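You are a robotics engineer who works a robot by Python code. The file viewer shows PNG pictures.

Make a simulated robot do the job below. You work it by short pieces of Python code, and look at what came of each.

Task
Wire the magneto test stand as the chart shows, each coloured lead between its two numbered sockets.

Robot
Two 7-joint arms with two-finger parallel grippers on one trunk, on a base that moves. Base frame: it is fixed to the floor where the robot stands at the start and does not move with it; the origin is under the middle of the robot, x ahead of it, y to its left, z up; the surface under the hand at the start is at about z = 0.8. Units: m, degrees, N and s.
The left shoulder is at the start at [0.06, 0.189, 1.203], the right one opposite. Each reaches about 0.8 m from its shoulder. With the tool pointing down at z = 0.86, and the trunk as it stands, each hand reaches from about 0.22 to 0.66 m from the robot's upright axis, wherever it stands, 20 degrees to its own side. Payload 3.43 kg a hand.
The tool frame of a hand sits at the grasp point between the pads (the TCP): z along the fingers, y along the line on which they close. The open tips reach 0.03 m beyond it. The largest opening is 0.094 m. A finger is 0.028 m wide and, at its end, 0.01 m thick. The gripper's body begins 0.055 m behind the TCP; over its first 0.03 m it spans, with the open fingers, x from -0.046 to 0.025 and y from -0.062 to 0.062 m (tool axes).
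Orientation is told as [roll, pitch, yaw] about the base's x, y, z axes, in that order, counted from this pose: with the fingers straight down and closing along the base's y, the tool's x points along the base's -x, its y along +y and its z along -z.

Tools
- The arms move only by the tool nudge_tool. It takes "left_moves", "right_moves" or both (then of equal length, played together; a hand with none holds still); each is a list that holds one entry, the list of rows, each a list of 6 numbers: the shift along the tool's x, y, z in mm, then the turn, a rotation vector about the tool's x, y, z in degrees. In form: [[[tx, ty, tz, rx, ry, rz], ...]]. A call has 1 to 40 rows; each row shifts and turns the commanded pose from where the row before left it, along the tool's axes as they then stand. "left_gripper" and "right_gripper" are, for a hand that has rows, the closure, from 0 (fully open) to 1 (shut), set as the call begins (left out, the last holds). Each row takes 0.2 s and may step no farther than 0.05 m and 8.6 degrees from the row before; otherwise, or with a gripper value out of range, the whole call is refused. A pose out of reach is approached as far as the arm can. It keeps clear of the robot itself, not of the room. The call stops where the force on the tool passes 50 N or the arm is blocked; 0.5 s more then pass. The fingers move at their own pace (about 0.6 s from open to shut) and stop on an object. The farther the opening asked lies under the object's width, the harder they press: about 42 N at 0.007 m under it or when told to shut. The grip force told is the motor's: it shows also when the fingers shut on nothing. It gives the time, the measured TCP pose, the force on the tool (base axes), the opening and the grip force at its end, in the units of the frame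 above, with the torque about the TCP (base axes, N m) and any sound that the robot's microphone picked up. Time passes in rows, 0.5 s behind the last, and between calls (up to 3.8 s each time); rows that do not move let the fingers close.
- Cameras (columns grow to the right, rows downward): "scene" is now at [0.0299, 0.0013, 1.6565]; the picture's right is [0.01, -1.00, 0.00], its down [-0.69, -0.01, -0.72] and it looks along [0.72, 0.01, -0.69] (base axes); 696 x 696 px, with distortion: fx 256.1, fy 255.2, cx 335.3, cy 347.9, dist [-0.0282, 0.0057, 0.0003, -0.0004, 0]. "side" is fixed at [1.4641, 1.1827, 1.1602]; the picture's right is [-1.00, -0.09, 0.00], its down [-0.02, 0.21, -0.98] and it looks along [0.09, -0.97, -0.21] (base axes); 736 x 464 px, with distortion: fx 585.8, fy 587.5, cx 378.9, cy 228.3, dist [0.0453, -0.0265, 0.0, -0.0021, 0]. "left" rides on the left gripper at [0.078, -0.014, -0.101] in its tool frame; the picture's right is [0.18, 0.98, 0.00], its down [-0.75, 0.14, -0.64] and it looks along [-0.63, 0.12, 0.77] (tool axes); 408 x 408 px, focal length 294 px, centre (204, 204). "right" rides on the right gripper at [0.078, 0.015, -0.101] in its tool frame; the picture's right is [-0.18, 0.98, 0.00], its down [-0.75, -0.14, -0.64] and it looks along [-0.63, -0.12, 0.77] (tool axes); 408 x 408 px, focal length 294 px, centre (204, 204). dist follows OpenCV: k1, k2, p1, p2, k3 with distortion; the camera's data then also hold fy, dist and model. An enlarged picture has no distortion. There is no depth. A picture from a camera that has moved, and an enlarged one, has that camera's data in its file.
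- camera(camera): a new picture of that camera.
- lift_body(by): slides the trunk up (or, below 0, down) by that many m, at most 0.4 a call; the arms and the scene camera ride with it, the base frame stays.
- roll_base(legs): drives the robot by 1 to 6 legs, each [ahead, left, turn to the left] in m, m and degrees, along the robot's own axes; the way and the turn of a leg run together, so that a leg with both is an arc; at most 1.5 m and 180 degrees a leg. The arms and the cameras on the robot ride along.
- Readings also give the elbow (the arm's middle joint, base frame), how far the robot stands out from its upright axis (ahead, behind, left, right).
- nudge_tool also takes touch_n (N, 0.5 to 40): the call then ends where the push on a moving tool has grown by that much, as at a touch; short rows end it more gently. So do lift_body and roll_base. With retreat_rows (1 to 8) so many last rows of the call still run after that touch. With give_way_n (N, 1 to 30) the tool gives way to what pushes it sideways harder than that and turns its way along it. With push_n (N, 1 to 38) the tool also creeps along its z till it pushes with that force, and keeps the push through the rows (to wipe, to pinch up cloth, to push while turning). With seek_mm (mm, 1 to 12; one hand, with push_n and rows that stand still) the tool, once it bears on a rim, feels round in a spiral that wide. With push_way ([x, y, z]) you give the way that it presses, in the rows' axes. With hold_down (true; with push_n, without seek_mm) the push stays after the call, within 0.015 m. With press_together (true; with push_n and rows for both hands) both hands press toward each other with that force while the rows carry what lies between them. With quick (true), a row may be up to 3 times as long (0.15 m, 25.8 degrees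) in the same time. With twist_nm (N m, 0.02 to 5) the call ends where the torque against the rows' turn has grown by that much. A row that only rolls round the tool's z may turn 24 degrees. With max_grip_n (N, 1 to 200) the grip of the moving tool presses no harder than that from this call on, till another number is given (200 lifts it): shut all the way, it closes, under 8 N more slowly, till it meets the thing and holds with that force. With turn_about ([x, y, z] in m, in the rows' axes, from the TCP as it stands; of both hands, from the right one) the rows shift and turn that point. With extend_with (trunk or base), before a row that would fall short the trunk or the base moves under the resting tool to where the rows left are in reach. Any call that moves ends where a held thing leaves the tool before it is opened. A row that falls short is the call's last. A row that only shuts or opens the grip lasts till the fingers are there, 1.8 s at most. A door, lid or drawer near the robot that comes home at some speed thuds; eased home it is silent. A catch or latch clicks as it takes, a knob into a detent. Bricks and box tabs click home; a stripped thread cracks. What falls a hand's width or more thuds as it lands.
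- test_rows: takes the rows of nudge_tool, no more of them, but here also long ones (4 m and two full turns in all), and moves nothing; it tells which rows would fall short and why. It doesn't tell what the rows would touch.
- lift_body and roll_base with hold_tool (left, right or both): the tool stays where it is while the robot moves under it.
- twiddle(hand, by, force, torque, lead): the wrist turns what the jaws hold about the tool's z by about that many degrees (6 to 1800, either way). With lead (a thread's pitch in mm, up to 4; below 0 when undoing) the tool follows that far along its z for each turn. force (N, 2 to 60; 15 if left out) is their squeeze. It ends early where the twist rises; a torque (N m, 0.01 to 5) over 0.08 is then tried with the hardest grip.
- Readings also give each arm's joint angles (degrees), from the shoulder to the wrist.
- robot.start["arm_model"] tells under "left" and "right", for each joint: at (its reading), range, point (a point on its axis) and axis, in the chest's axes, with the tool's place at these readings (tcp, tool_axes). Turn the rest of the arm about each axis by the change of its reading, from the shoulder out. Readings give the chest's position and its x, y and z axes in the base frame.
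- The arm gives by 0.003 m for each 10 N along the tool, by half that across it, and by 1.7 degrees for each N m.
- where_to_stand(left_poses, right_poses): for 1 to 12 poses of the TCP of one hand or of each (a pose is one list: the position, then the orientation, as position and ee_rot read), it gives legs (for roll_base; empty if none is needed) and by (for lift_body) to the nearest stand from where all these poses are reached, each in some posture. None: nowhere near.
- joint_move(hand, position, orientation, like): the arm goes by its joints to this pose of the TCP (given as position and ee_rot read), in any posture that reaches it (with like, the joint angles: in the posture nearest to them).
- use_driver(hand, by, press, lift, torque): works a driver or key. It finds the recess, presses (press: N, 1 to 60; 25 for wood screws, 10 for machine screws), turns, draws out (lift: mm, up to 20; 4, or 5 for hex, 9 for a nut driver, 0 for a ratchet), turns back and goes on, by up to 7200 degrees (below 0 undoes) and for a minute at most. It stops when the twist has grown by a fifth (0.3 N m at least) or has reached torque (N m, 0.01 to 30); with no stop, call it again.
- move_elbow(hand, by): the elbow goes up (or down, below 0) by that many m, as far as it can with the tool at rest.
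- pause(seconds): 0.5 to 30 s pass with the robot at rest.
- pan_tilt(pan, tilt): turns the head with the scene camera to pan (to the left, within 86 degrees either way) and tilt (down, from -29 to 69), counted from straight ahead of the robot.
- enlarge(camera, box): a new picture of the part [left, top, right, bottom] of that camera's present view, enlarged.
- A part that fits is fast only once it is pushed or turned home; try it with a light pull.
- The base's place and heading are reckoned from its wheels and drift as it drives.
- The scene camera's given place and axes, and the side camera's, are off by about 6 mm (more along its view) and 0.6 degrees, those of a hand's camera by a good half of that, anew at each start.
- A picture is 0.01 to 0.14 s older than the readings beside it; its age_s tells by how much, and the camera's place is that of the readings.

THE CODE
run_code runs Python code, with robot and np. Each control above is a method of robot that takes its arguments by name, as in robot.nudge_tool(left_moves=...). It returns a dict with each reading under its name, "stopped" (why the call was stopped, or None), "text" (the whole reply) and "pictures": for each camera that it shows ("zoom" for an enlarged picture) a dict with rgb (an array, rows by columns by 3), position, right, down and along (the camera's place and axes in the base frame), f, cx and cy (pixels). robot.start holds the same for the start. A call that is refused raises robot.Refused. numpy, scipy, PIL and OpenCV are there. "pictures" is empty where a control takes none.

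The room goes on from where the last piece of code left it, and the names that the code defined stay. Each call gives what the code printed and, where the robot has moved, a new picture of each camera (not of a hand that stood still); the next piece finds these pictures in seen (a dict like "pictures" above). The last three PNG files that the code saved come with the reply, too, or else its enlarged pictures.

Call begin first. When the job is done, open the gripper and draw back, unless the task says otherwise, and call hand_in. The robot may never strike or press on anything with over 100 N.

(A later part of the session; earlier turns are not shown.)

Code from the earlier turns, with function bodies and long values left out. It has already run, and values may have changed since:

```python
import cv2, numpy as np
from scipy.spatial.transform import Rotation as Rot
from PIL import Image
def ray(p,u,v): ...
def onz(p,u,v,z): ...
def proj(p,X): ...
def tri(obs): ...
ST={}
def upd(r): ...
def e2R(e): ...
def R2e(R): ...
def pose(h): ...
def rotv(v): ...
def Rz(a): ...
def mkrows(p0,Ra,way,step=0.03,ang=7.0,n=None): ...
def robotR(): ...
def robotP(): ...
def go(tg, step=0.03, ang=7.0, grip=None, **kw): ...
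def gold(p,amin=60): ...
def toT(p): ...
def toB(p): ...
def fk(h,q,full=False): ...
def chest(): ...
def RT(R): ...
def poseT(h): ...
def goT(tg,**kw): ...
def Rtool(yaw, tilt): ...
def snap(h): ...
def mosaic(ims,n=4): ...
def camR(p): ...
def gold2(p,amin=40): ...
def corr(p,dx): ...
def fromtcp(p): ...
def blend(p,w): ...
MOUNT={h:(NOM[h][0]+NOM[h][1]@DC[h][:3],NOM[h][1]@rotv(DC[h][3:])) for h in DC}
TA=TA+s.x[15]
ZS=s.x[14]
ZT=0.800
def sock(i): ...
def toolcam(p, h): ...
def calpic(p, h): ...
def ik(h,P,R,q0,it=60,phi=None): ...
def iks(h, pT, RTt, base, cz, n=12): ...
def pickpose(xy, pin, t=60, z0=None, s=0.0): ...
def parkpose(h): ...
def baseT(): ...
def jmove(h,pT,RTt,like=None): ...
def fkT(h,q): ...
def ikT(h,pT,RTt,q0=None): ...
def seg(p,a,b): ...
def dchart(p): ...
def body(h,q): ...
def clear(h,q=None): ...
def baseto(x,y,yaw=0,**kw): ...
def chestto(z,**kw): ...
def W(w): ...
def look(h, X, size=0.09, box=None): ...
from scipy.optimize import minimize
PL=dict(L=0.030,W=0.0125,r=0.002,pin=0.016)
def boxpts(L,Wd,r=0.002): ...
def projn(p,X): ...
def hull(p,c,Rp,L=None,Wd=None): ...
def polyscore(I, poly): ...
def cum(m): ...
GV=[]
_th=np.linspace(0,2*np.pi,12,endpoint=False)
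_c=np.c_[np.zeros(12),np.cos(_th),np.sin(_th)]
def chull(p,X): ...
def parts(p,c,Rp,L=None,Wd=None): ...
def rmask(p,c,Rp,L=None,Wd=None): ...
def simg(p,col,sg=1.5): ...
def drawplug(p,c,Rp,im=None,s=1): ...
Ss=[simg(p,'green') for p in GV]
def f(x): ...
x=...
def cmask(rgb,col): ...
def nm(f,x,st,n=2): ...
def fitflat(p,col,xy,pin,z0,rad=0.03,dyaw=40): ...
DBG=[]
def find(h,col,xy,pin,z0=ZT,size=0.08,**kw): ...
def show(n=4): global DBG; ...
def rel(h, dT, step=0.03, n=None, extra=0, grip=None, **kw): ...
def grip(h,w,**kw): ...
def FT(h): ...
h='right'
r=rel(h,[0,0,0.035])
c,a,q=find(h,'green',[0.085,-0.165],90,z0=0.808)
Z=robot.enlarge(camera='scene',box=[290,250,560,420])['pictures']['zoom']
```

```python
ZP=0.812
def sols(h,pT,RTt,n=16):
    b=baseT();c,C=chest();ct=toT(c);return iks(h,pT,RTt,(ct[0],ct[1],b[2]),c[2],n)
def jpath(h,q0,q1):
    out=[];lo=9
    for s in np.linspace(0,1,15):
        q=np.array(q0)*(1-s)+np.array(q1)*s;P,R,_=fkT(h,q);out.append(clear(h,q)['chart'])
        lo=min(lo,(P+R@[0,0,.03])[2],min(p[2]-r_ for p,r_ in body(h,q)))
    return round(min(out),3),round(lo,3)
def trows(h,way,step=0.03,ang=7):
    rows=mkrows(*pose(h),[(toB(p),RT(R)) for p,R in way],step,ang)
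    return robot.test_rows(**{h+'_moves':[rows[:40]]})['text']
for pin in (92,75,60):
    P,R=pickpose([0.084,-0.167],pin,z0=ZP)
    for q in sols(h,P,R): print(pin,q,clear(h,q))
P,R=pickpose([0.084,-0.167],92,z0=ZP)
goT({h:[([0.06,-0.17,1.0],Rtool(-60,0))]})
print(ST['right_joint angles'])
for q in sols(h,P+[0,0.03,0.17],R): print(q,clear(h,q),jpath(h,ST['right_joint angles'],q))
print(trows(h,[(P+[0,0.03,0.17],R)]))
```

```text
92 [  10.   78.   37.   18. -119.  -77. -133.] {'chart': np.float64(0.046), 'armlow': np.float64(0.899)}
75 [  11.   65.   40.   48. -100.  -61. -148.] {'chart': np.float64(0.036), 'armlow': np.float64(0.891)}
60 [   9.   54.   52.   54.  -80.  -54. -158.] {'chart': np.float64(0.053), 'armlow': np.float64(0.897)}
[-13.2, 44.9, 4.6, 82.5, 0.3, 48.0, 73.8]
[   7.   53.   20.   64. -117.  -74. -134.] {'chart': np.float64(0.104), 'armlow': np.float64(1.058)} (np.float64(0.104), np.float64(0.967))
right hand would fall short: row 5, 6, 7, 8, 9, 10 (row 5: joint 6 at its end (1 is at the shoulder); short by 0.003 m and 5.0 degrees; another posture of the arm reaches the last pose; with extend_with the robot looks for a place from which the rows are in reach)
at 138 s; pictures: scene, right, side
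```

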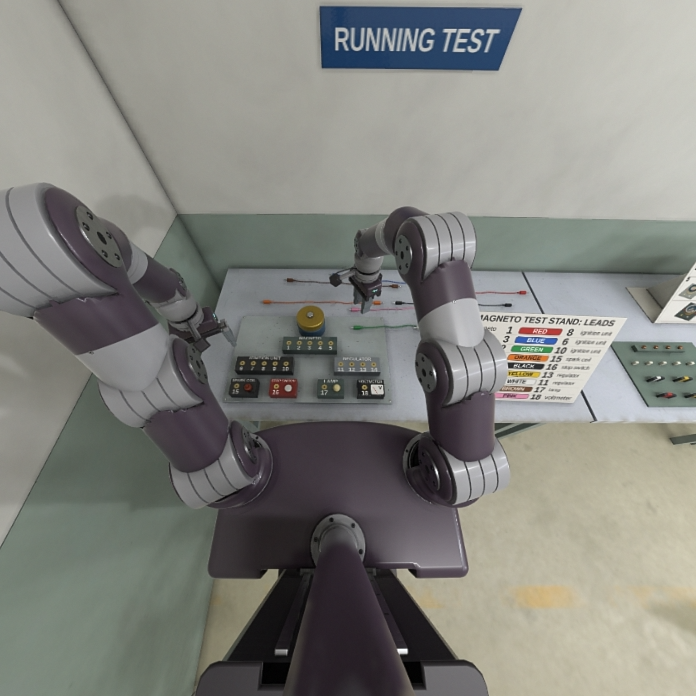

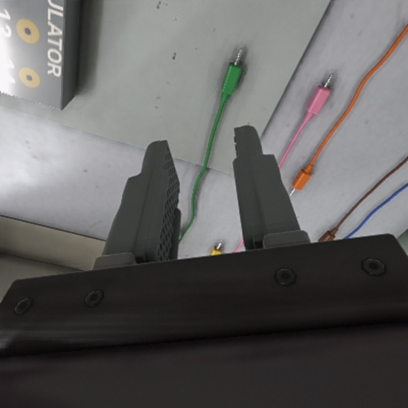

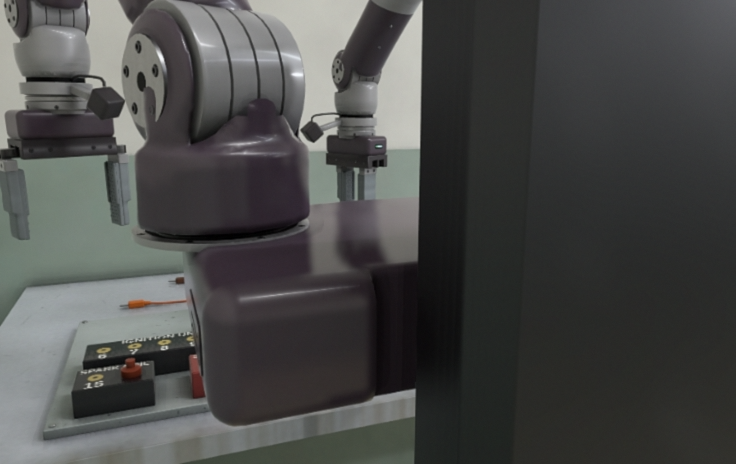

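```python
jmove(h,P+[0,0.03,0.17],R,[7,53,20,64,-117,-74,-134]);print(ST['right_joint angles'],clear(h))
goT({h:[(P+[0,0.0,0.08],R)]});print(ST['right_joint angles'],clear(h))
goT({h:[(P+[0,-0.005,0.025],R)]});print(ST['right_joint angles'],clear(h),poseT(h)[0],P)
c,a,q=find(h,'green',[0.084,-0.167],92,z0=ZP)
show()
```

```text
[6.7, 50.1, 23.9, 61.5, -116.6, -74.1, -134.0] {'chart': np.float64(0.11), 'armlow': np.float64(1.067)}
[10.3, 63.9, 23.8, 52.8, -118.1, -73.9, -139.5] {'chart': np.float64(0.057), 'armlow': np.float64(0.978)}
[10.6, 74.6, 21.9, 45.4, -117.6, -73.2, -141.2] {'chart': np.float64(0.043), 'armlow': np.float64(0.921)} [ 0.0824 -0.1937  0.8638] [ 0.0848 -0.189   0.8406]
find green [ 0.0833 -0.1667  0.818 ] 92.7 q 0.86
at 145 s; pictures: scene, right, side, a.png
```

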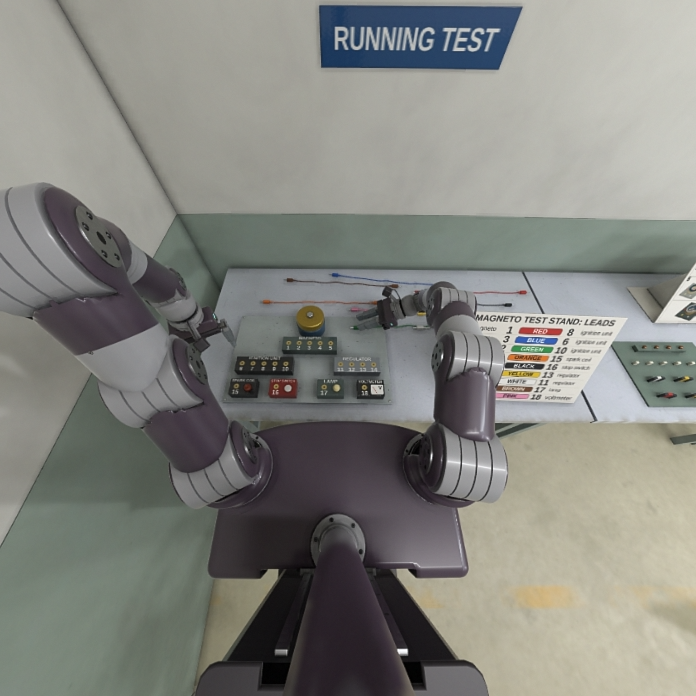

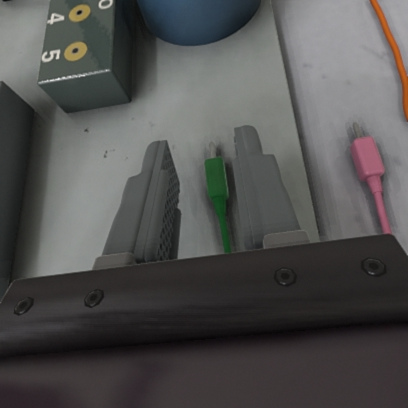

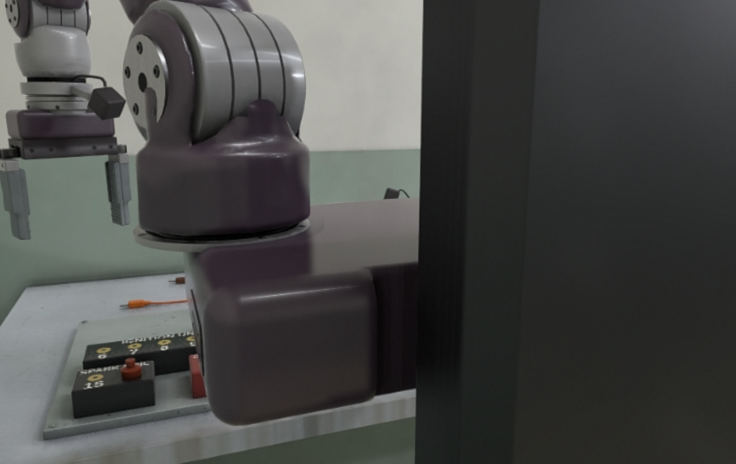

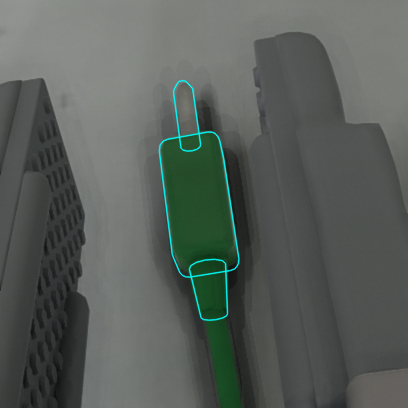

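```python
HELD={}
def Rpl(th,ps=0,ro=0):
    # plug frame in tool frame: x = pin direction
    a=np.radians(th);Rm=np.array([[np.sin(a),0,np.cos(a)],[0,1,0],[-np.cos(a),0,np.sin(a)]]).T
    return Rm@rotv([0,0,ps])@rotv([ro,0,0])
def tiltgrab(h,col,c,a,z0,t=60):
    P,R=pickpose(c[:2],a,t=t,z0=z0,s=-0.001)
    goT({h:[(P+[0,0,0.006],R)]},step=0.015)
    r=rel(h,[0,0,-0.014],step=0.002,touch_n=2.5);zt=poseT(h)[0][2]
    print('touch',r['stopped'] is not None,'dz vs plan',round(zt-(P[2]-0.0015),4),FT(h))
    rel(h,[0,0,0.001]);r=grip(h,None);P2,R2=poseT(h)
    print('width',r[h+'_width'],'F',FT(h),'off',P2-P)
    HELD[h]=dict(col=col,c=R.T@(np.r_[c[:2],z0+0.006]-np.r_[P[:2],zt+0.001]),th=90-t,ps=0.)
    HELD[h]['c'][1]=0;print(HELD[h])
def inhand(h,update=False):
    H=HELD[h];t,Rm=MOUNT[h];full=dict(position=t,f=294.3,cx=204,cy=204);full['right'],full['down'],full['along']=Rm.T
    u=proj(full,H['c']+Rpl(H['th'])[:,0]*0.008);p=toolcam(robot.enlarge(camera=h,box=[int(u[0]-60),int(u[1]-60),int(u[0]+60),int(u[1]+60)])['pictures']['zoom'],h)
    DBG.append(drawplug(p,H['c'],Rpl(H['th'],H['ps'])));return p
tiltgrab(h,'green',c,a,ZP)
p1=inhand(h)
rel(h,[0,0.02,0.08],step=0.02)
p2=inhand(h);DBG.append(p2['rgb']);show()
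```

```text
touch True dz vs plan -0.0005 [0.1721 0.1428 0.5   ]
width 0.0106 F [ 0.2929  0.4174 -0.1   ] off [ 0.0029  0.0011 -0.0005]
{'col': 'green', 'c': array([-0.0072,  0.    ,  0.0307]), 'th': 30, 'ps': 0.0}
at 151 s; pictures: scene, right, side, a.png
```

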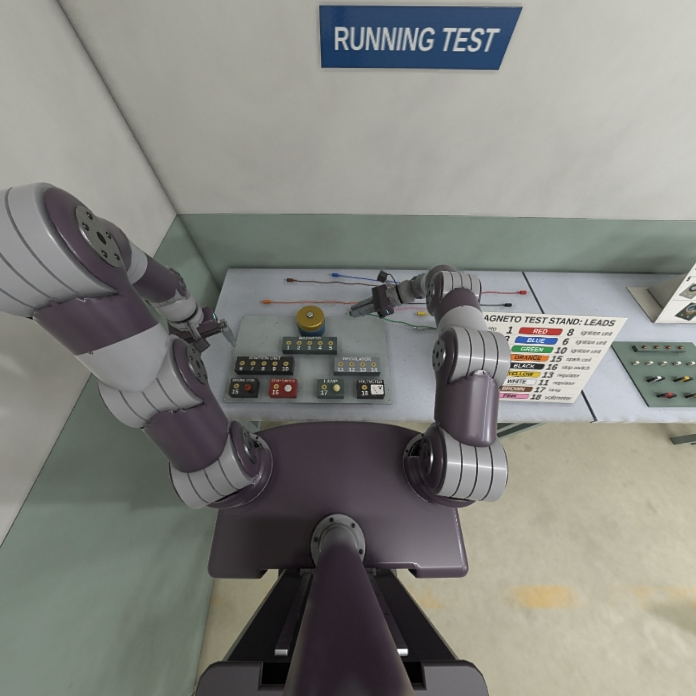

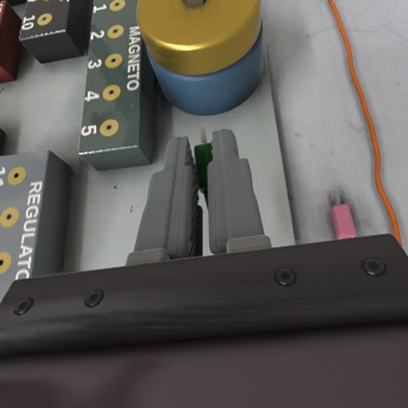

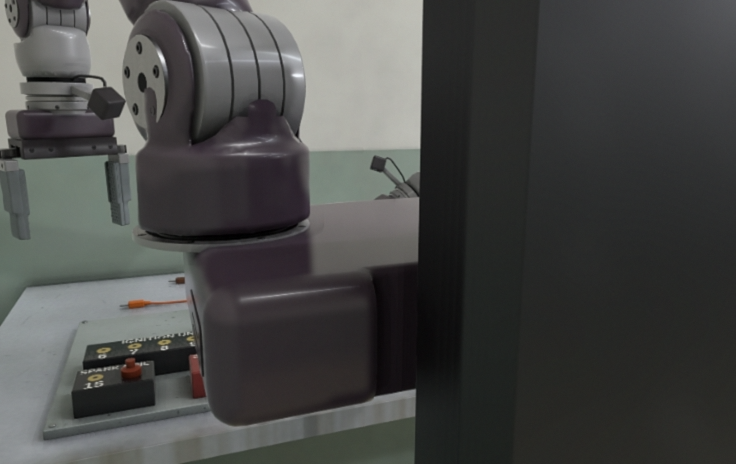

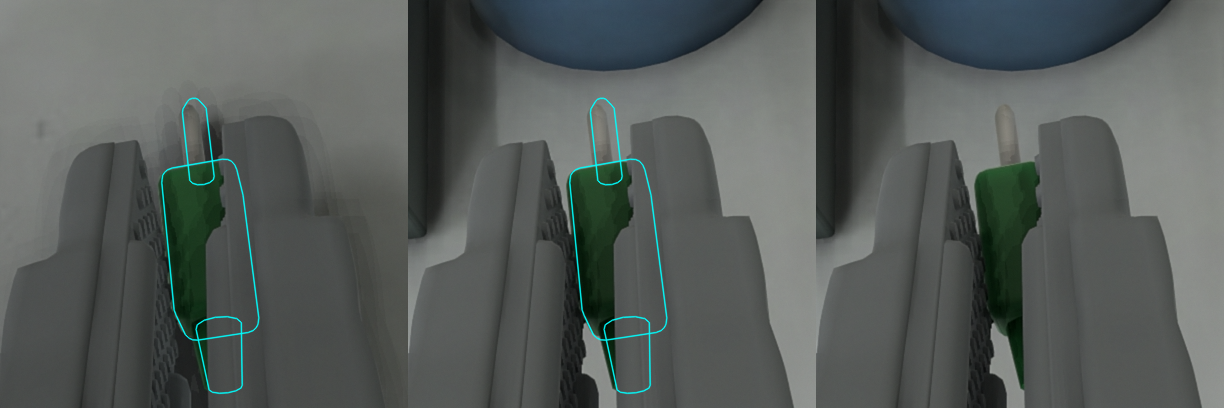

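```python
def tipT(h):
    H=HELD[h];return H['c']+Rpl(H['th'],H['ps'])[:,0]*(PL['L']/2+PL['pin'])
def inspose(h,X,yaw=0,hover=0.0):
    R=Rtool(yaw,-HELD[h]['th']);return np.array(X)+[0,0,hover]-R@tipT(h),R
def reo_way(h,P1,R1,mid=None,qend=None,n=None):
    q0=np.array(ST[h+'_joint angles']);P0,R0_=poseT(h)
    if qend is None:
        g=q0.copy();g[1:4]=[50,30,70];g[4:]=[q0[4]*0.3,-15 if q0[5]<0 else 15,-q0[4]*0.3]
        qend,e=ikT(h,P1,R1,g)
    n=n or int(np.ceil(np.abs(qend-q0)[4:].sum()/16))+4
    pts=[P0]+([np.array(m,float) for m in mid] if mid else [])+[P1]
    L=np.r_[0,np.cumsum([np.linalg.norm(b-a) for a,b in zip(pts,pts[1:])])];way=[]
    for s in np.linspace(0,1,n+1)[1:]:
        Rs=fkT(h,q0*(1-s)+qend*s)[1] if s<1 else R1
        way.append((np.array([np.interp(s*L[-1],L,[p[k] for p in pts]) for k in range(3)]),Rs))
    return way,qend
def checkway(h,way):
    q=np.array(ST[h+'_joint angles']);mc=9;lo=9;me=0
    for P,R in way:
        q,e=ikT(h,P,R,q);me=max(me,e);mc=min(mc,clear(h,q)['chart']);lo=min(lo,(P+R@[0,0,.04])[2],min(p[2]-r_ for p,r_ in body(h,q)))
    print('way: chart',round(mc,3),'low',round(lo,3),'ikerr',round(me,4),'qend',np.round(q),'|',trows(h,way,0.04,8.5)[:230])
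rel(h,[0,0.01,0.05])
P1,R1=inspose(h,sock(2),0,0.09)
way,qe=reo_way(h,P1,R1,mid=[[0.03,-0.08,1.0]]);print(len(way),qe)
checkway(h,way)
print([np.round(R@Rpl(30)[:,0],2).tolist() for P,R in way[::3]])
```

```text
26 [-47.919   47.6589  -4.746  103.5839 118.3947 -25.3393 -76.1503]
way: chart 0.069 low 0.924 ikerr 0.0 qend [-48.  36.  19.  89. 123. -27. -81.] | every row is in reach
[[0.07, 0.99, 0.09], [0.42, 0.85, 0.31], [0.72, 0.56, 0.41], [0.92, 0.2, 0.33], [0.99, -0.14, 0.1], [0.9, -0.37, -0.24], [0.68, -0.43, -0.59], [0.38, -0.33, -0.86], [0.08, -0.1, -0.99]]
at 152 s; pictures: scene, right, side
```

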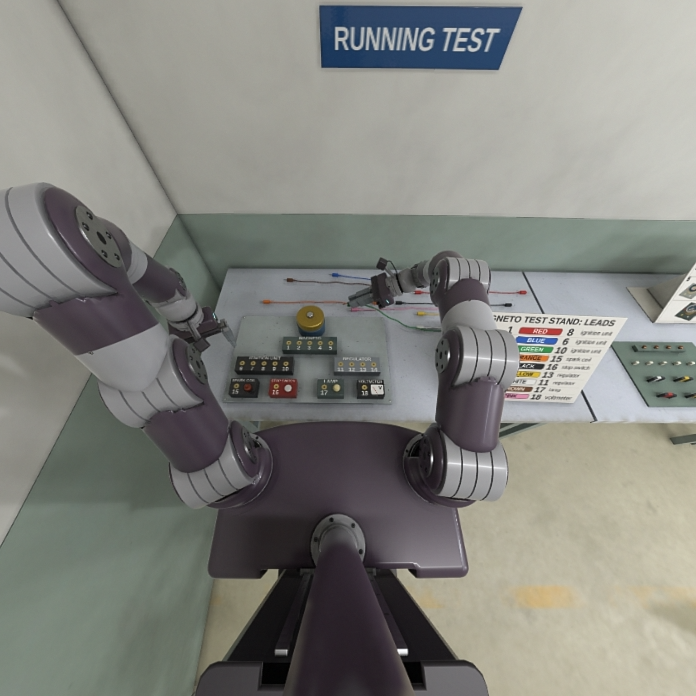

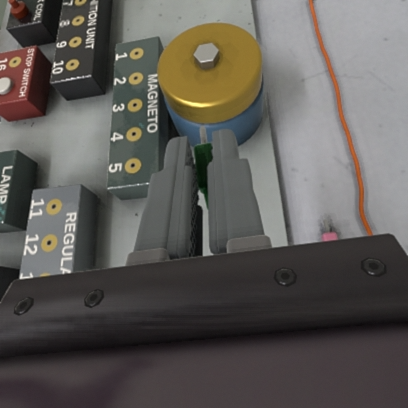

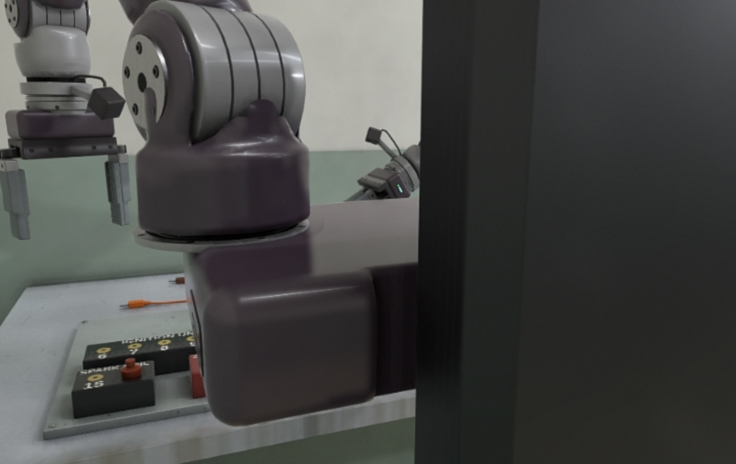

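```python
def possol(h,P,R,base=None,cz=None):
    out=[]
    if base is None:
        c,C=chest();ct=toT(c);base=(ct[0],ct[1],baseT()[2]);cz=c[2]
    Rb=Rz(base[2]);Pl=Rb.T@(np.array(P)-[base[0],base[1],cz]);Rl=Rb.T@R
    for g in ([0,50,30,70,90,40,20],[0,50,30,70,-90,40,-20],[0,60,10,80,60,40,40],[0,60,10,80,-60,40,-40]):
        q,e=ik(h,Pl,Rl,g)
        if e<1e-3 and q[5]>0: out.append(np.round(q))
    return out[:1]
for xy in ([0.10,-0.16],[0.10,-0.13]):
  for pin in (60,55,50,45):
    P,R=pickpose(xy,pin,z0=ZP);print(xy,pin,[(q,clear(h,q)) for q in possol(h,P,R)])
Pa,Ra=pickpose([0.05,-0.22],62,z0=ZP,s=-0.001);Pb,Rb_=pickpose([0.10,-0.16],50,z0=ZP,s=-0.001)
checkway(h,[(Pa+[0,0,0.07],Ra),(Pb+[0,0,0.01],Rb_)])
```

```text
[0.1, -0.16] 60 []
[0.1, -0.16] 55 [(array([  6.,  54.,  53.,  54., 107.,  52.,  22.]), {'chart': np.float64(0.073), 'armlow': np.float64(0.892)})]
[0.1, -0.16] 50 [(array([  5.,  54.,  49.,  62., 117.,  52.,  15.]), {'chart': np.float64(0.081), 'armlow': np.float64(0.895)})]
[0.1, -0.16] 45 [(array([  3.,  52.,  50.,  65., 126.,  52.,  12.]), {'chart': np.float64(0.095), 'armlow': np.float64(0.898)})]
[0.1, -0.13] 60 [(array([  3.,  56.,  51.,  51., 104.,  52.,  25.]), {'chart': np.float64(0.093), 'armlow': np.float64(0.894)})]
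[0.1, -0.13] 55 [(array([  2.,  57.,  43.,  63., 114.,  52.,  17.]), {'chart': np.float64(0.101), 'armlow': np.float64(0.899)})]
[0.1, -0.13] 50 [(array([  1.,  56.,  44.,  67., 123.,  52.,  13.]), {'chart': np.float64(0.107), 'armlow': np.float64(0.894)})]
[0.1, -0.13] 45 [(array([ -1.,  54.,  47.,  68., 132.,  52.,  10.]), {'chart': np.float64(0.12), 'armlow': np.float64(0.893)})]
way: chart -0.002 low 0.831 ikerr 0.0001 qend [   5.   52.   48.   65.  -63.  -52. -165.] | every row is in reach
at 152 s; pictures: scene, side
```

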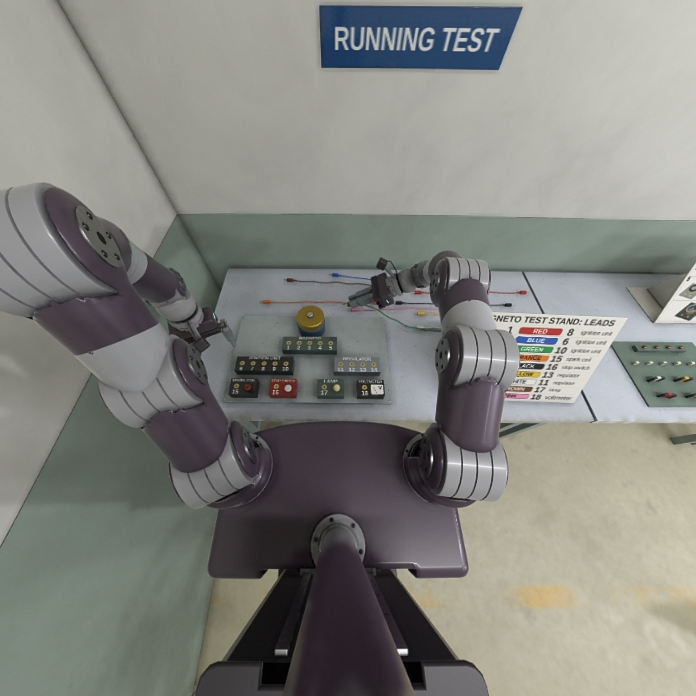

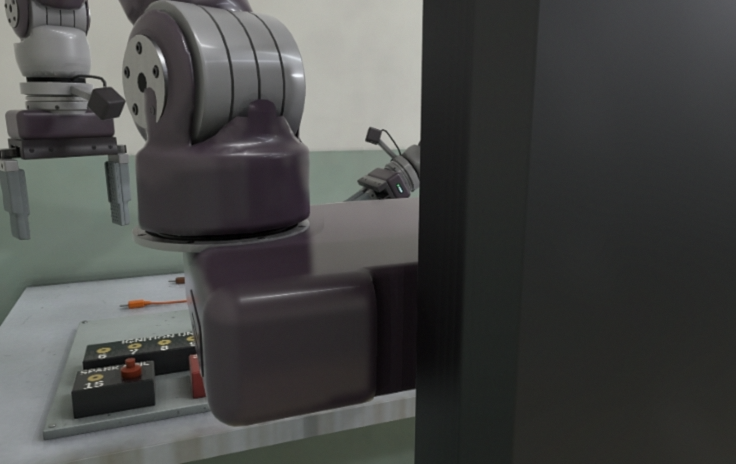

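```python
Pa,Ra=pickpose([0.07,-0.16],62,z0=ZP,s=-0.001);Pb,Rb_=pickpose([0.11,-0.135],50,z0=ZP,s=-0.001)
way=[(Pa+[0,0,0.06],Ra),(Pb+[0,0,0.006],Rb_)]
checkway(h,way)
goT({h:way},step=0.015,ang=5);print(ST['right_joint angles'],clear(h))
r=rel(h,[0,0,-0.012],step=0.002,touch_n=2.5);print(r['stopped'] is not None,poseT(h)[0],Pb)
rel(h,[0,0,0.001]);grip(h,0.035);rel(h,[0,0,0.025])
c,a,q=find(h,'green',[0.11,-0.135],55,z0=ZP)
rel(h,[0,0.0,0.13]);show()
```

```text
way: chart 0.058 low 0.827 ikerr 0.0003 qend [   1.   54.   48.   62.  -60.  -50. -163.] | every row is in reach
[1.0, 53.2, 48.0, 62.7, -59.6, -50.5, -163.9] {'chart': np.float64(0.108), 'armlow': np.float64(0.903)}
True [ 0.0946 -0.1511  0.8398] [ 0.0952 -0.1526  0.8406]
find green [ 0.1075 -0.1318  0.818 ] 62.1 q 0.87
at 161 s; pictures: scene, right, side, a.png
```

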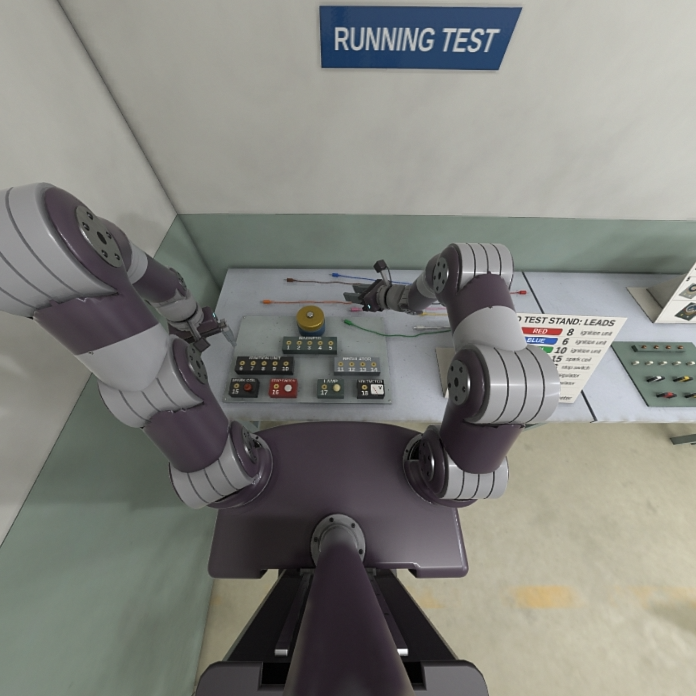

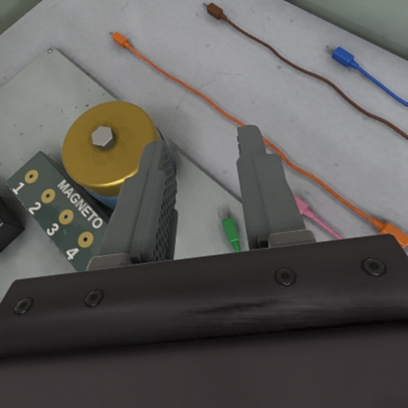

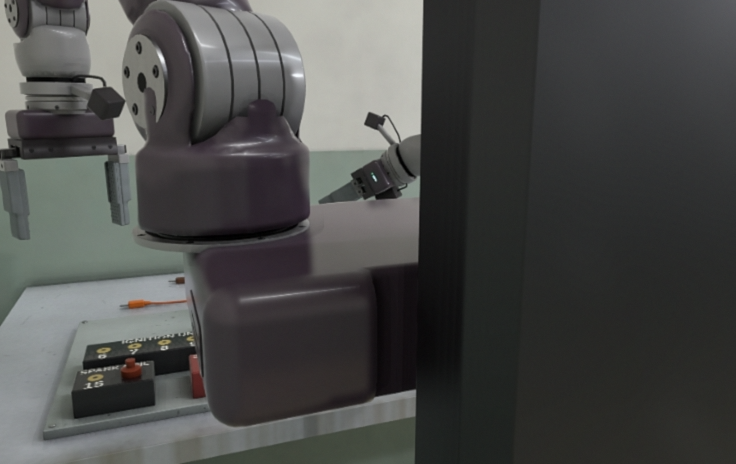

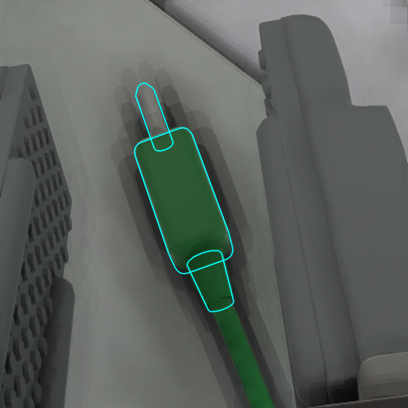

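```python
P,R=pickpose(c[:2],55,z0=ZP)
Pp=P+[0,0.02,0.2];qq=possol(h,Pp,R);print(qq,jpath(h,ST['right_joint angles'],qq[0]) if qq else None)
if not qq:
    R_=Rtool(55-180,45);qq=possol(h,Pp,R_);print(qq,jpath(h,ST['right_joint angles'],qq[0]))
else: R_=R
goT({h:[(Pp,poseT(h)[1])]})
print(jpath(h,ST['right_joint angles'],qq[0]))
jmove(h,Pp,R_,qq[0]);print(ST['right_joint angles'])
checkway(h,[(P+[0,0,0.1],R),(P+[0,0,0.025],R),(P,R)])
```

```text
[array([ -0.,  28.,  33.,  88., 105.,  46.,  35.])] (np.float64(0.047), np.float64(0.909))
(np.float64(0.065), np.float64(0.926))
[-0.9, 25.4, 37.4, 85.4, 104.4, 45.5, 36.2]
way: chart 0.1 low 0.821 ikerr 0.0001 qend [  2.  58.  43.  62. 113.  52.  19.] | every row is in reach
at 165 s; pictures: scene, right, side
```

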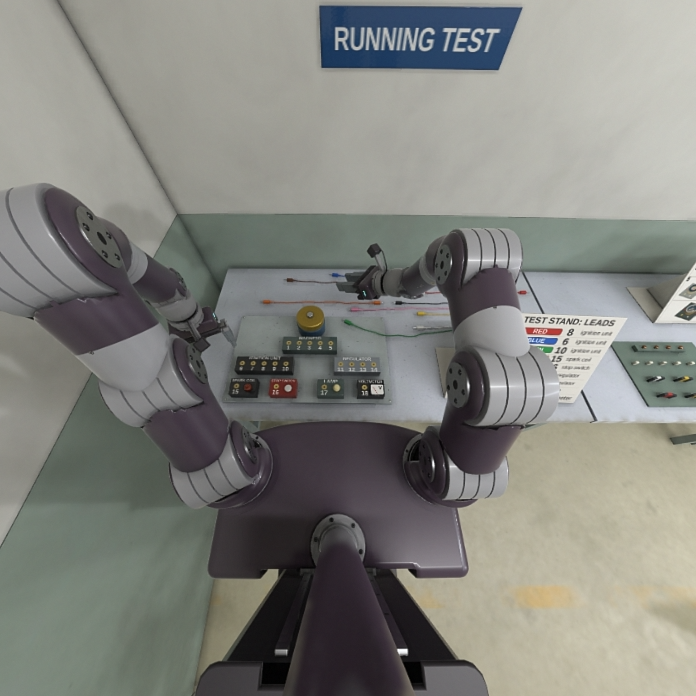

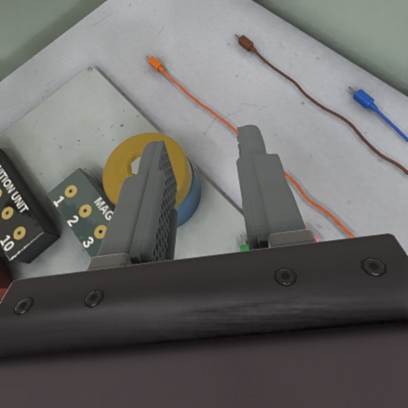

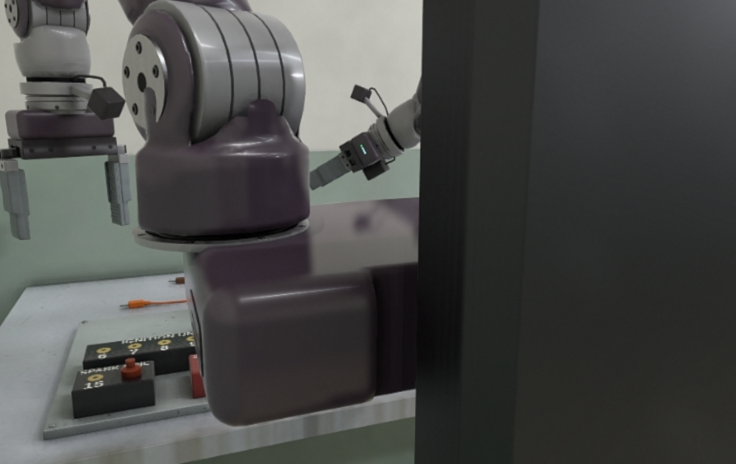

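```python
goT({h:[(P+[0,0,0.1],R),(P+[0,0,0.025],R)]},grip={h:W(0.034)})
c,a,q=find(h,'green',c[:2],62,z0=ZP)
tiltgrab(h,'green',c,57,ZP);print(ST['right_joint angles'])
rel(h,[0,0.0,0.12],step=0.02)
p2=inhand(h);show()
def reo_way(h,P1,R1,mid=None,n=None):
    # orientation by the shortest turn, position along a polyline
    P0,R0_=poseT(h);rv=Rot.from_matrix(R0_.T@R1).as_rotvec(degrees=True)
    pts=[P0]+([np.array(m,float) for m in mid] if mid else [])+[np.array(P1)]
    L=np.r_[0,np.cumsum([np.linalg.norm(b-a) for a,b in zip(pts,pts[1:])])]
    n=n or int(max(np.linalg.norm(rv)/6,L[-1]/0.02))+1
    return [(np.array([np.interp(s*L[-1],L,[p[k] for p in pts]) for k in range(3)]),R0_@rotv(rv*s)) for s in np.linspace(0,1,n+1)[1:]]
P1,R1=inspose(h,sock(2),0,0.09)
way=reo_way(h,P1,R1,mid=[[0.02,-0.08,0.99]]);print(len(way));checkway(h,way)
```

```text
find green [ 0.1075 -0.1319  0.818 ] 62.4 q 0.87
touch True dz vs plan 0.0007 [-0.3258  0.2527 -0.3   ]
width 0.0109 F [-0.388   0.6078  0.5   ] off [-0.001   0.0011 -0.0007]
{'col': 'green', 'c': array([-0.0083,  0.    ,  0.0313]), 'th': 30, 'ps': 0.0}
[2.8, 60.0, 40.6, 61.6, 110.5, 52.2, 19.0]
24
way: chart 0.106 low 0.941 ikerr 0.0002 qend [-48.  42.   7.  97. -61.  25. 103.] | every row is in reach
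at 173 s; pictures: scene, right, side, a.png
```

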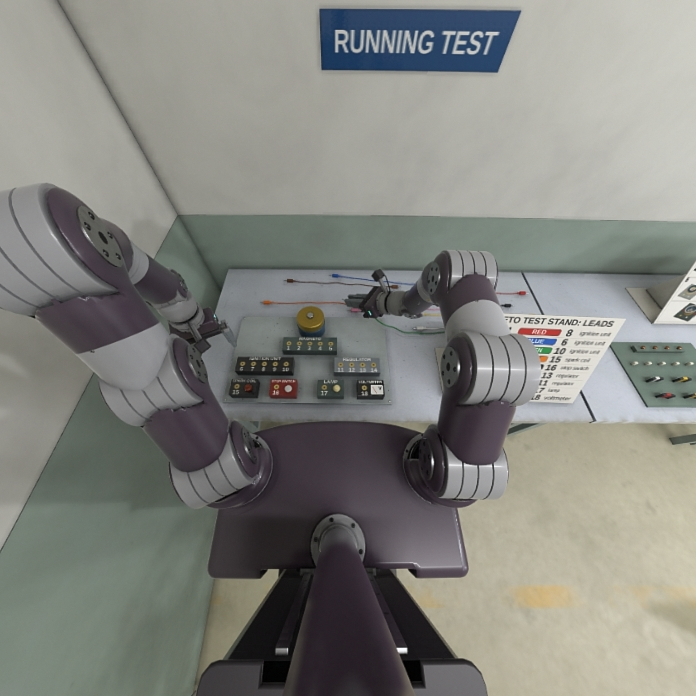

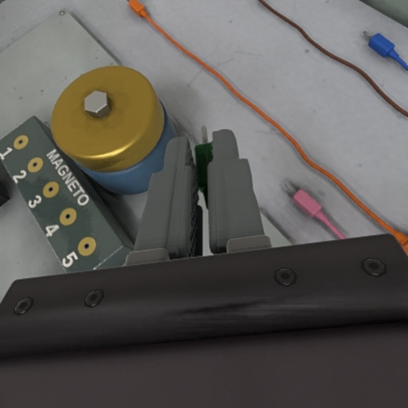

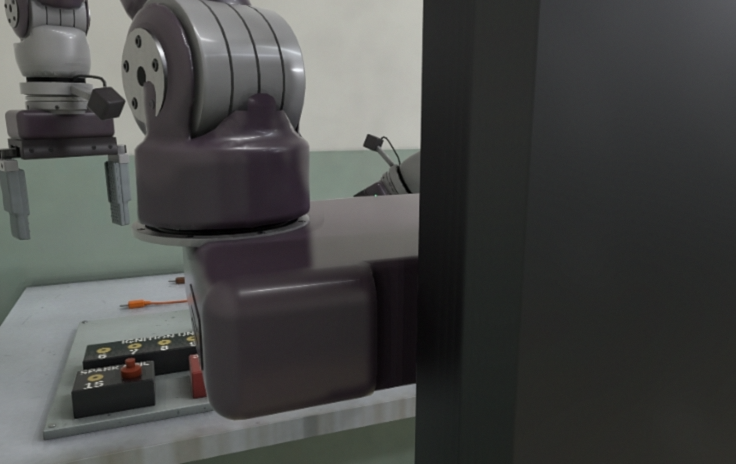

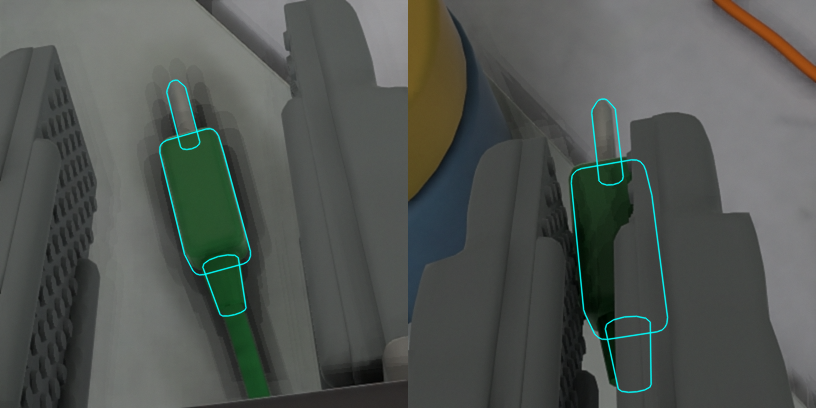

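```python
goT({h:way},step=0.04,ang=8.5);print(ST['right_joint angles'],poseT(h)[0],P1)
P1,R1=inspose(h,sock(2),0,0.015)
goT({h:[(P1,R1)]},step=0.02)
def tolook(h,dz=0.008,hw=60):
    H=HELD[h];t,Rm=MOUNT[h];full=dict(position=t,f=294.3,cx=204,cy=204);full['right'],full['down'],full['along']=Rm.T
    u=proj(full,tipT(h)+Rpl(H['th'])[:,0]*dz)
    return look(h,None,box=[u[0]-hw,u[1]-hw,u[0]+hw,u[1]+hw])
def ringpts(X,r_): return np.array(X)+np.c_[np.cos(_t36),np.sin(_t36),0*_t36]*r_
_t36=np.linspace(0,2*np.pi,36,endpoint=False)
p=tolook(h);Pt,Rt=p['tool'];H=HELD[h]
im=drawplug(p,Pt+Rt@H['c'],Rt@Rpl(H['th']),s=2)
cv2.polylines(im,[np.round(projn(p,ringpts(sock(2),0.0075))*2).astype(np.int32)],True,(255,0,255),1)
print(gold2(p),[onz(p,g[0],g[1],ZS) for g in gold2(p)],Pt+Rt@tipT(h))
Image.fromarray(im).save('a.png')
```

```text
[-47.8, 39.1, 11.9, 95.5, -62.4, 25.1, 104.2] [-0.0229  0.0335  0.9872] [-0.0228  0.036   0.9866]
[(195.6899871826172, 172.57339477539062, 62.975772857666016, 94.2376937866211)] [array([0.0001, 0.036 , 0.8456])] [0.0015 0.0365 0.8593]
at 181 s; pictures: scene, right, side, a.png
```

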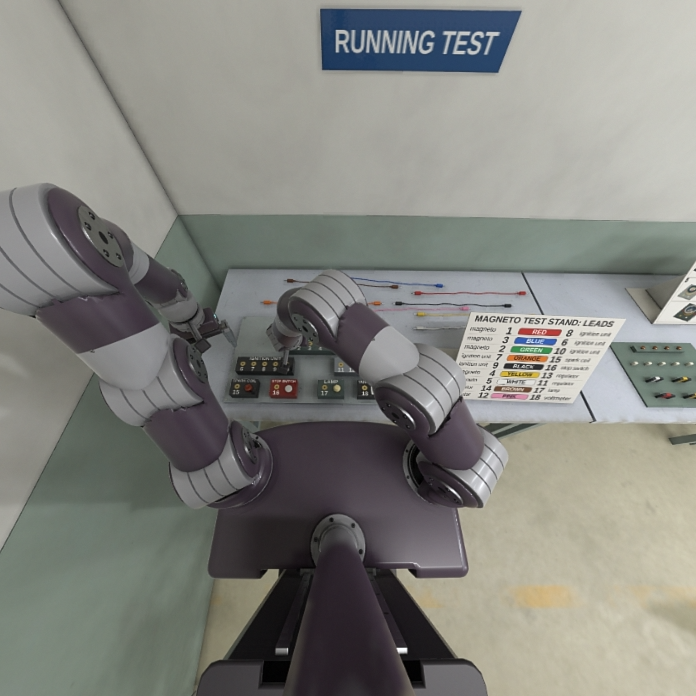

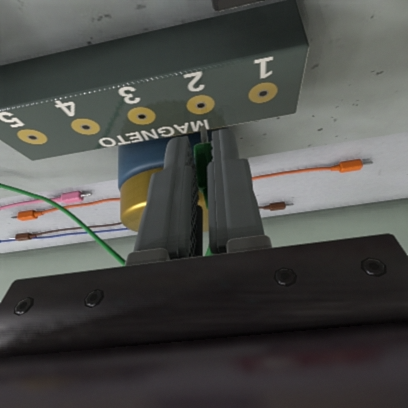

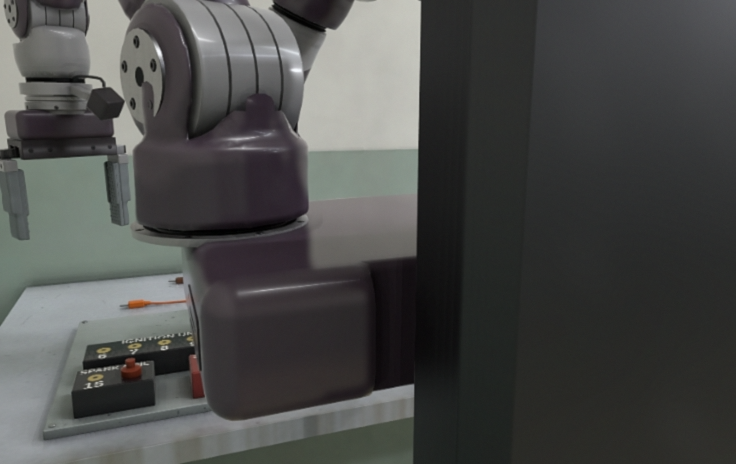

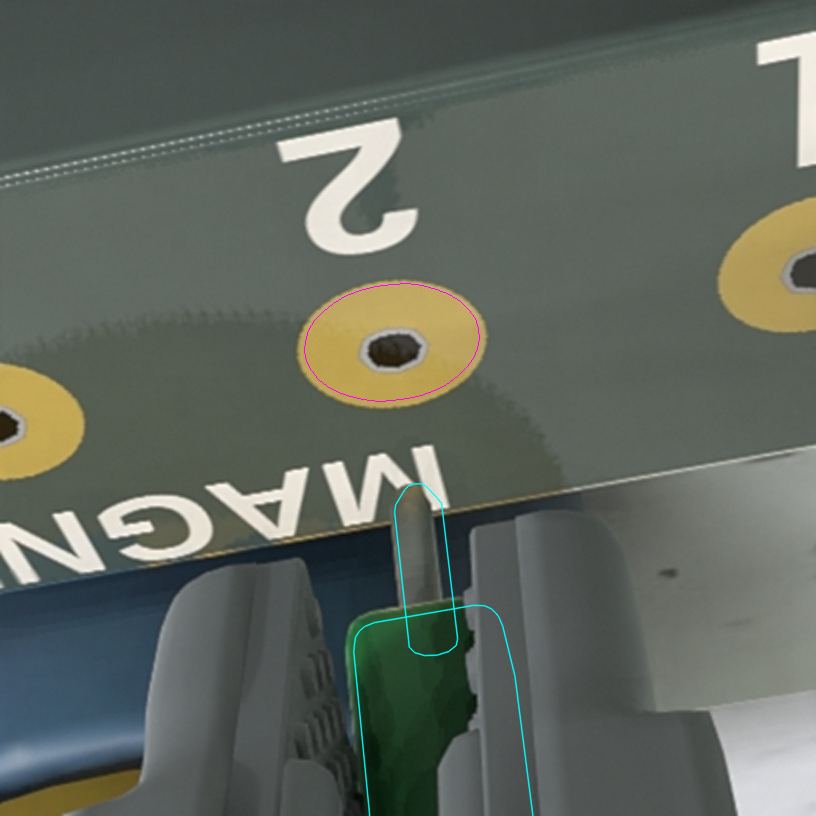

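```python
HELD[h]['c'][1]=-0.0005
def tipnow(h):
    P,R=poseT(h);return P+R@tipT(h)
rel(h,[-0.0014,0,-0.0105],step=0.005)
p=tolook(h);Pt,Rt=p['tool'];DBG.append(p['rgb']);print(Pt+Rt@tipT(h),FT(h))
for k in range(4):
    r=rel(h,[0,0,-0.003],step=0.001,touch_n=5,extra=2);print(r['stopped'] is not None,(tipnow(h)-sock(2))*1000,FT(h),r.get('sound'))
    if r['stopped']: break
DBG.append(tolook(h)['rgb']);show();print(r['text'][:600])
```

```text
[-0.0031  0.0353  0.8489] [0.4467 0.0219 0.1   ]
False [-2.6463 -0.4175  2.1368] [ 0.3039  0.194  -0.5   ] None
False [-0.9218  0.0254 -1.1632] [1.2962 0.9591 1.2   ] None
True [-0.9068  0.5067 -1.5225] [ 1.9002 -0.3993  0.3   ] None
time_s: 186.4
left_position: [1.8803, 0.495, 1.0418]
left_ee_rot: [-0.2, 0.0, -40.5]
left_ft_force: [0.0, -0.8, 0.8]
left_ft_torque: [0.04, 0.01, -0.02]
left_width: 0.0941
left_gripper_force: 0.2
left_joint angles: [25.0, 34.9, -26.4, 140.4, 0.3, 31.2, -0.5]
left_elbow: [1.7486, 0.6079, 1.4609]
right_position: [1.7421, 0.3243, 0.895]
right_ee_rot: [-0.1, -30.1, -66.4]
right_ft_force: [0.4, -1.9, 0.3]
right_ft_torque: [-0.11, -0.06, 0.01]
right_width: 0.0106
right_gripper_force: 42.1
right_joint angles: [-48.3, 49.0, 21.6, 84.6, -80.5, 22.9, 124.9]
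right_elbow: [1.5611, 0.4602, 1.3024]
right jo
at 187 s; pictures: scene, right, side, a.png
```

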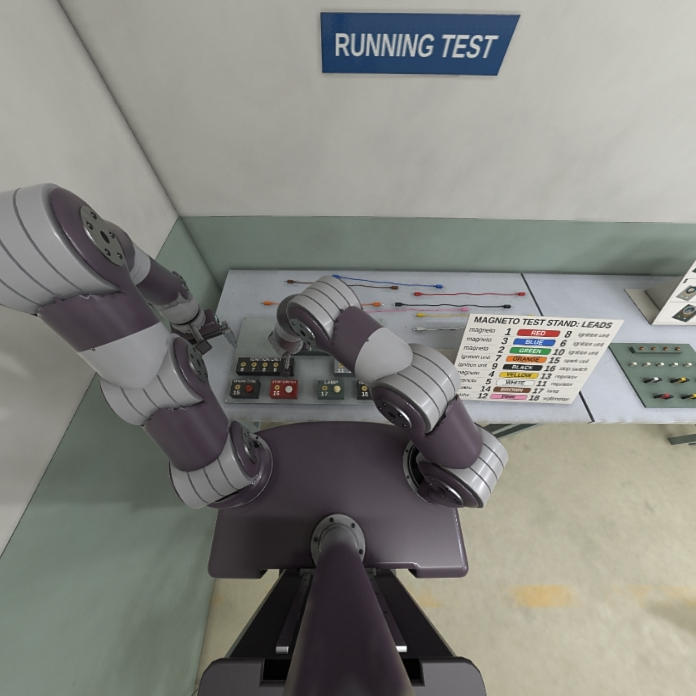

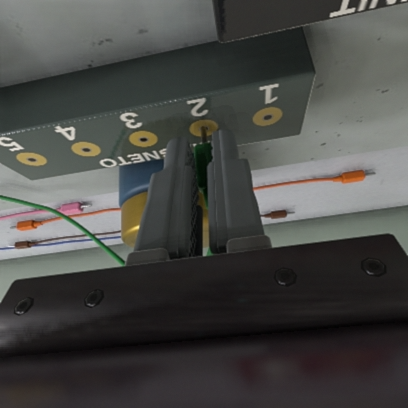

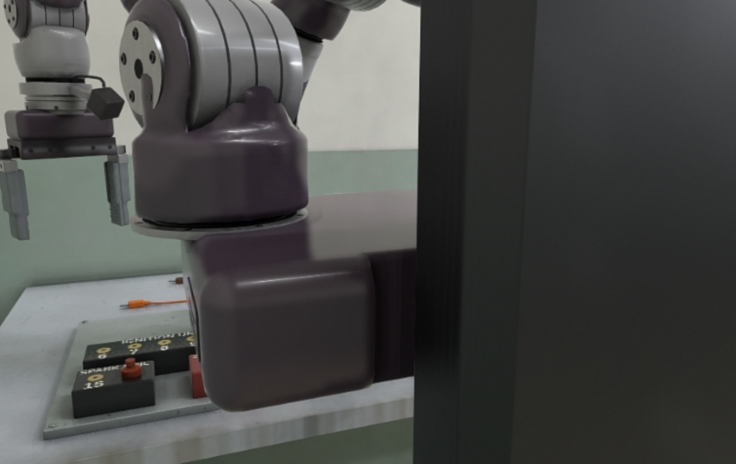

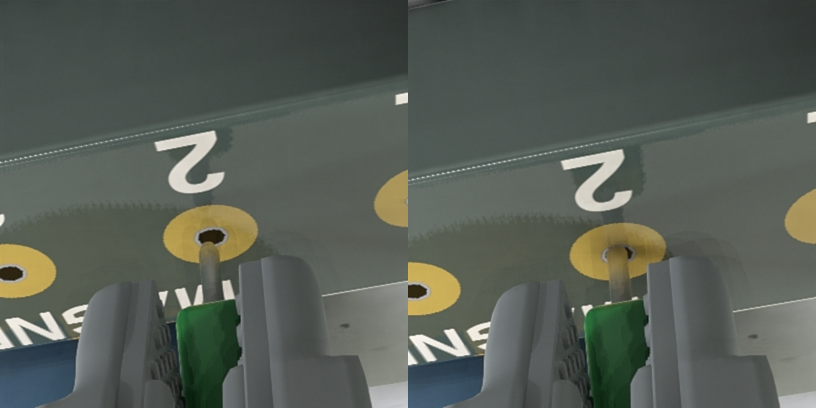

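```python
def seek(h,n=15,mm=3):
    a=Rpl(HELD[h]['th'])[:,0]
    r=upd(robot.nudge_tool(**{h+'_moves':[[[0.]*6]*3]},push_n=n,seek_mm=mm,push_way=[float(v) for v in a]))
    return r
r=seek(h,15,3);print(r['text']);print((tipnow(h)-sock(2))*1000,FT(h))
DBG.append(tolook(h)['rgb']);show()
```

```text
time_s: 191.2
left_position: [1.8809, 0.4944, 1.0419]
left_ee_rot: [-0.2, 0.0, -40.5]
left_ft_force: [0.7, 0.3, -0.3]
left_mean force: [-0.08, 0.04, -0.13]
left_ft_torque: [0.02, 0.0, 0.0]
left_width: 0.0941
left_gripper_force: 0.1
left_joint angles: [25.0, 35.0, -26.5, 140.2, 0.3, 31.3, -0.3]
left_elbow: [1.7486, 0.6079, 1.4609]
right_position: [1.7414, 0.3233, 0.883]
right_ee_rot: [-0.6, -30.3, -66.8]
right_ft_force: [0.2, 0.3, -0.5]
right_mean force: [1.32, -1.34, 5.59]
right_ft_torque: [0.02, -0.04, 0.02]
right_width: 0.0106
right_gripper_force: 41.8
right_joint angles: [-48.4, 50.8, 22.5, 82.5, -80.8, 23.4, 125.9]
right_elbow: [1.5619, 0.4595, 1.2923]
right joints allow a turn about the tool's z of: [90.0, -300.0]
the right tool went since the first touch: [0.0006, 0.0001, -0.0059]
trunk travel left (down, up): [-0.752, 0.238]
robot x, y, heading: [1.4378, 0.6785, -65.1]
stands out: [0.477, 0.249, 0.387, 0.279]
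chest position: [1.4399, 0.6785, 1.1791]
chest axes: [[0.4176, -0.9086, -0.0015], [0.9086, 0.4176, -0.0017], [0.0022, -0.0006, 1.0]]
head pan, tilt: [-0.1, 60.0]
heard: snap
stopped in row 3 (right hand): it sank and bears again, or is held from two sides; the commanded pose is now the measured one
[ -0.1094  -1.183  -13.436 ] [-0.194   0.3039 -0.5   ]
at 192 s; pictures: scene, right, side, a.png
```

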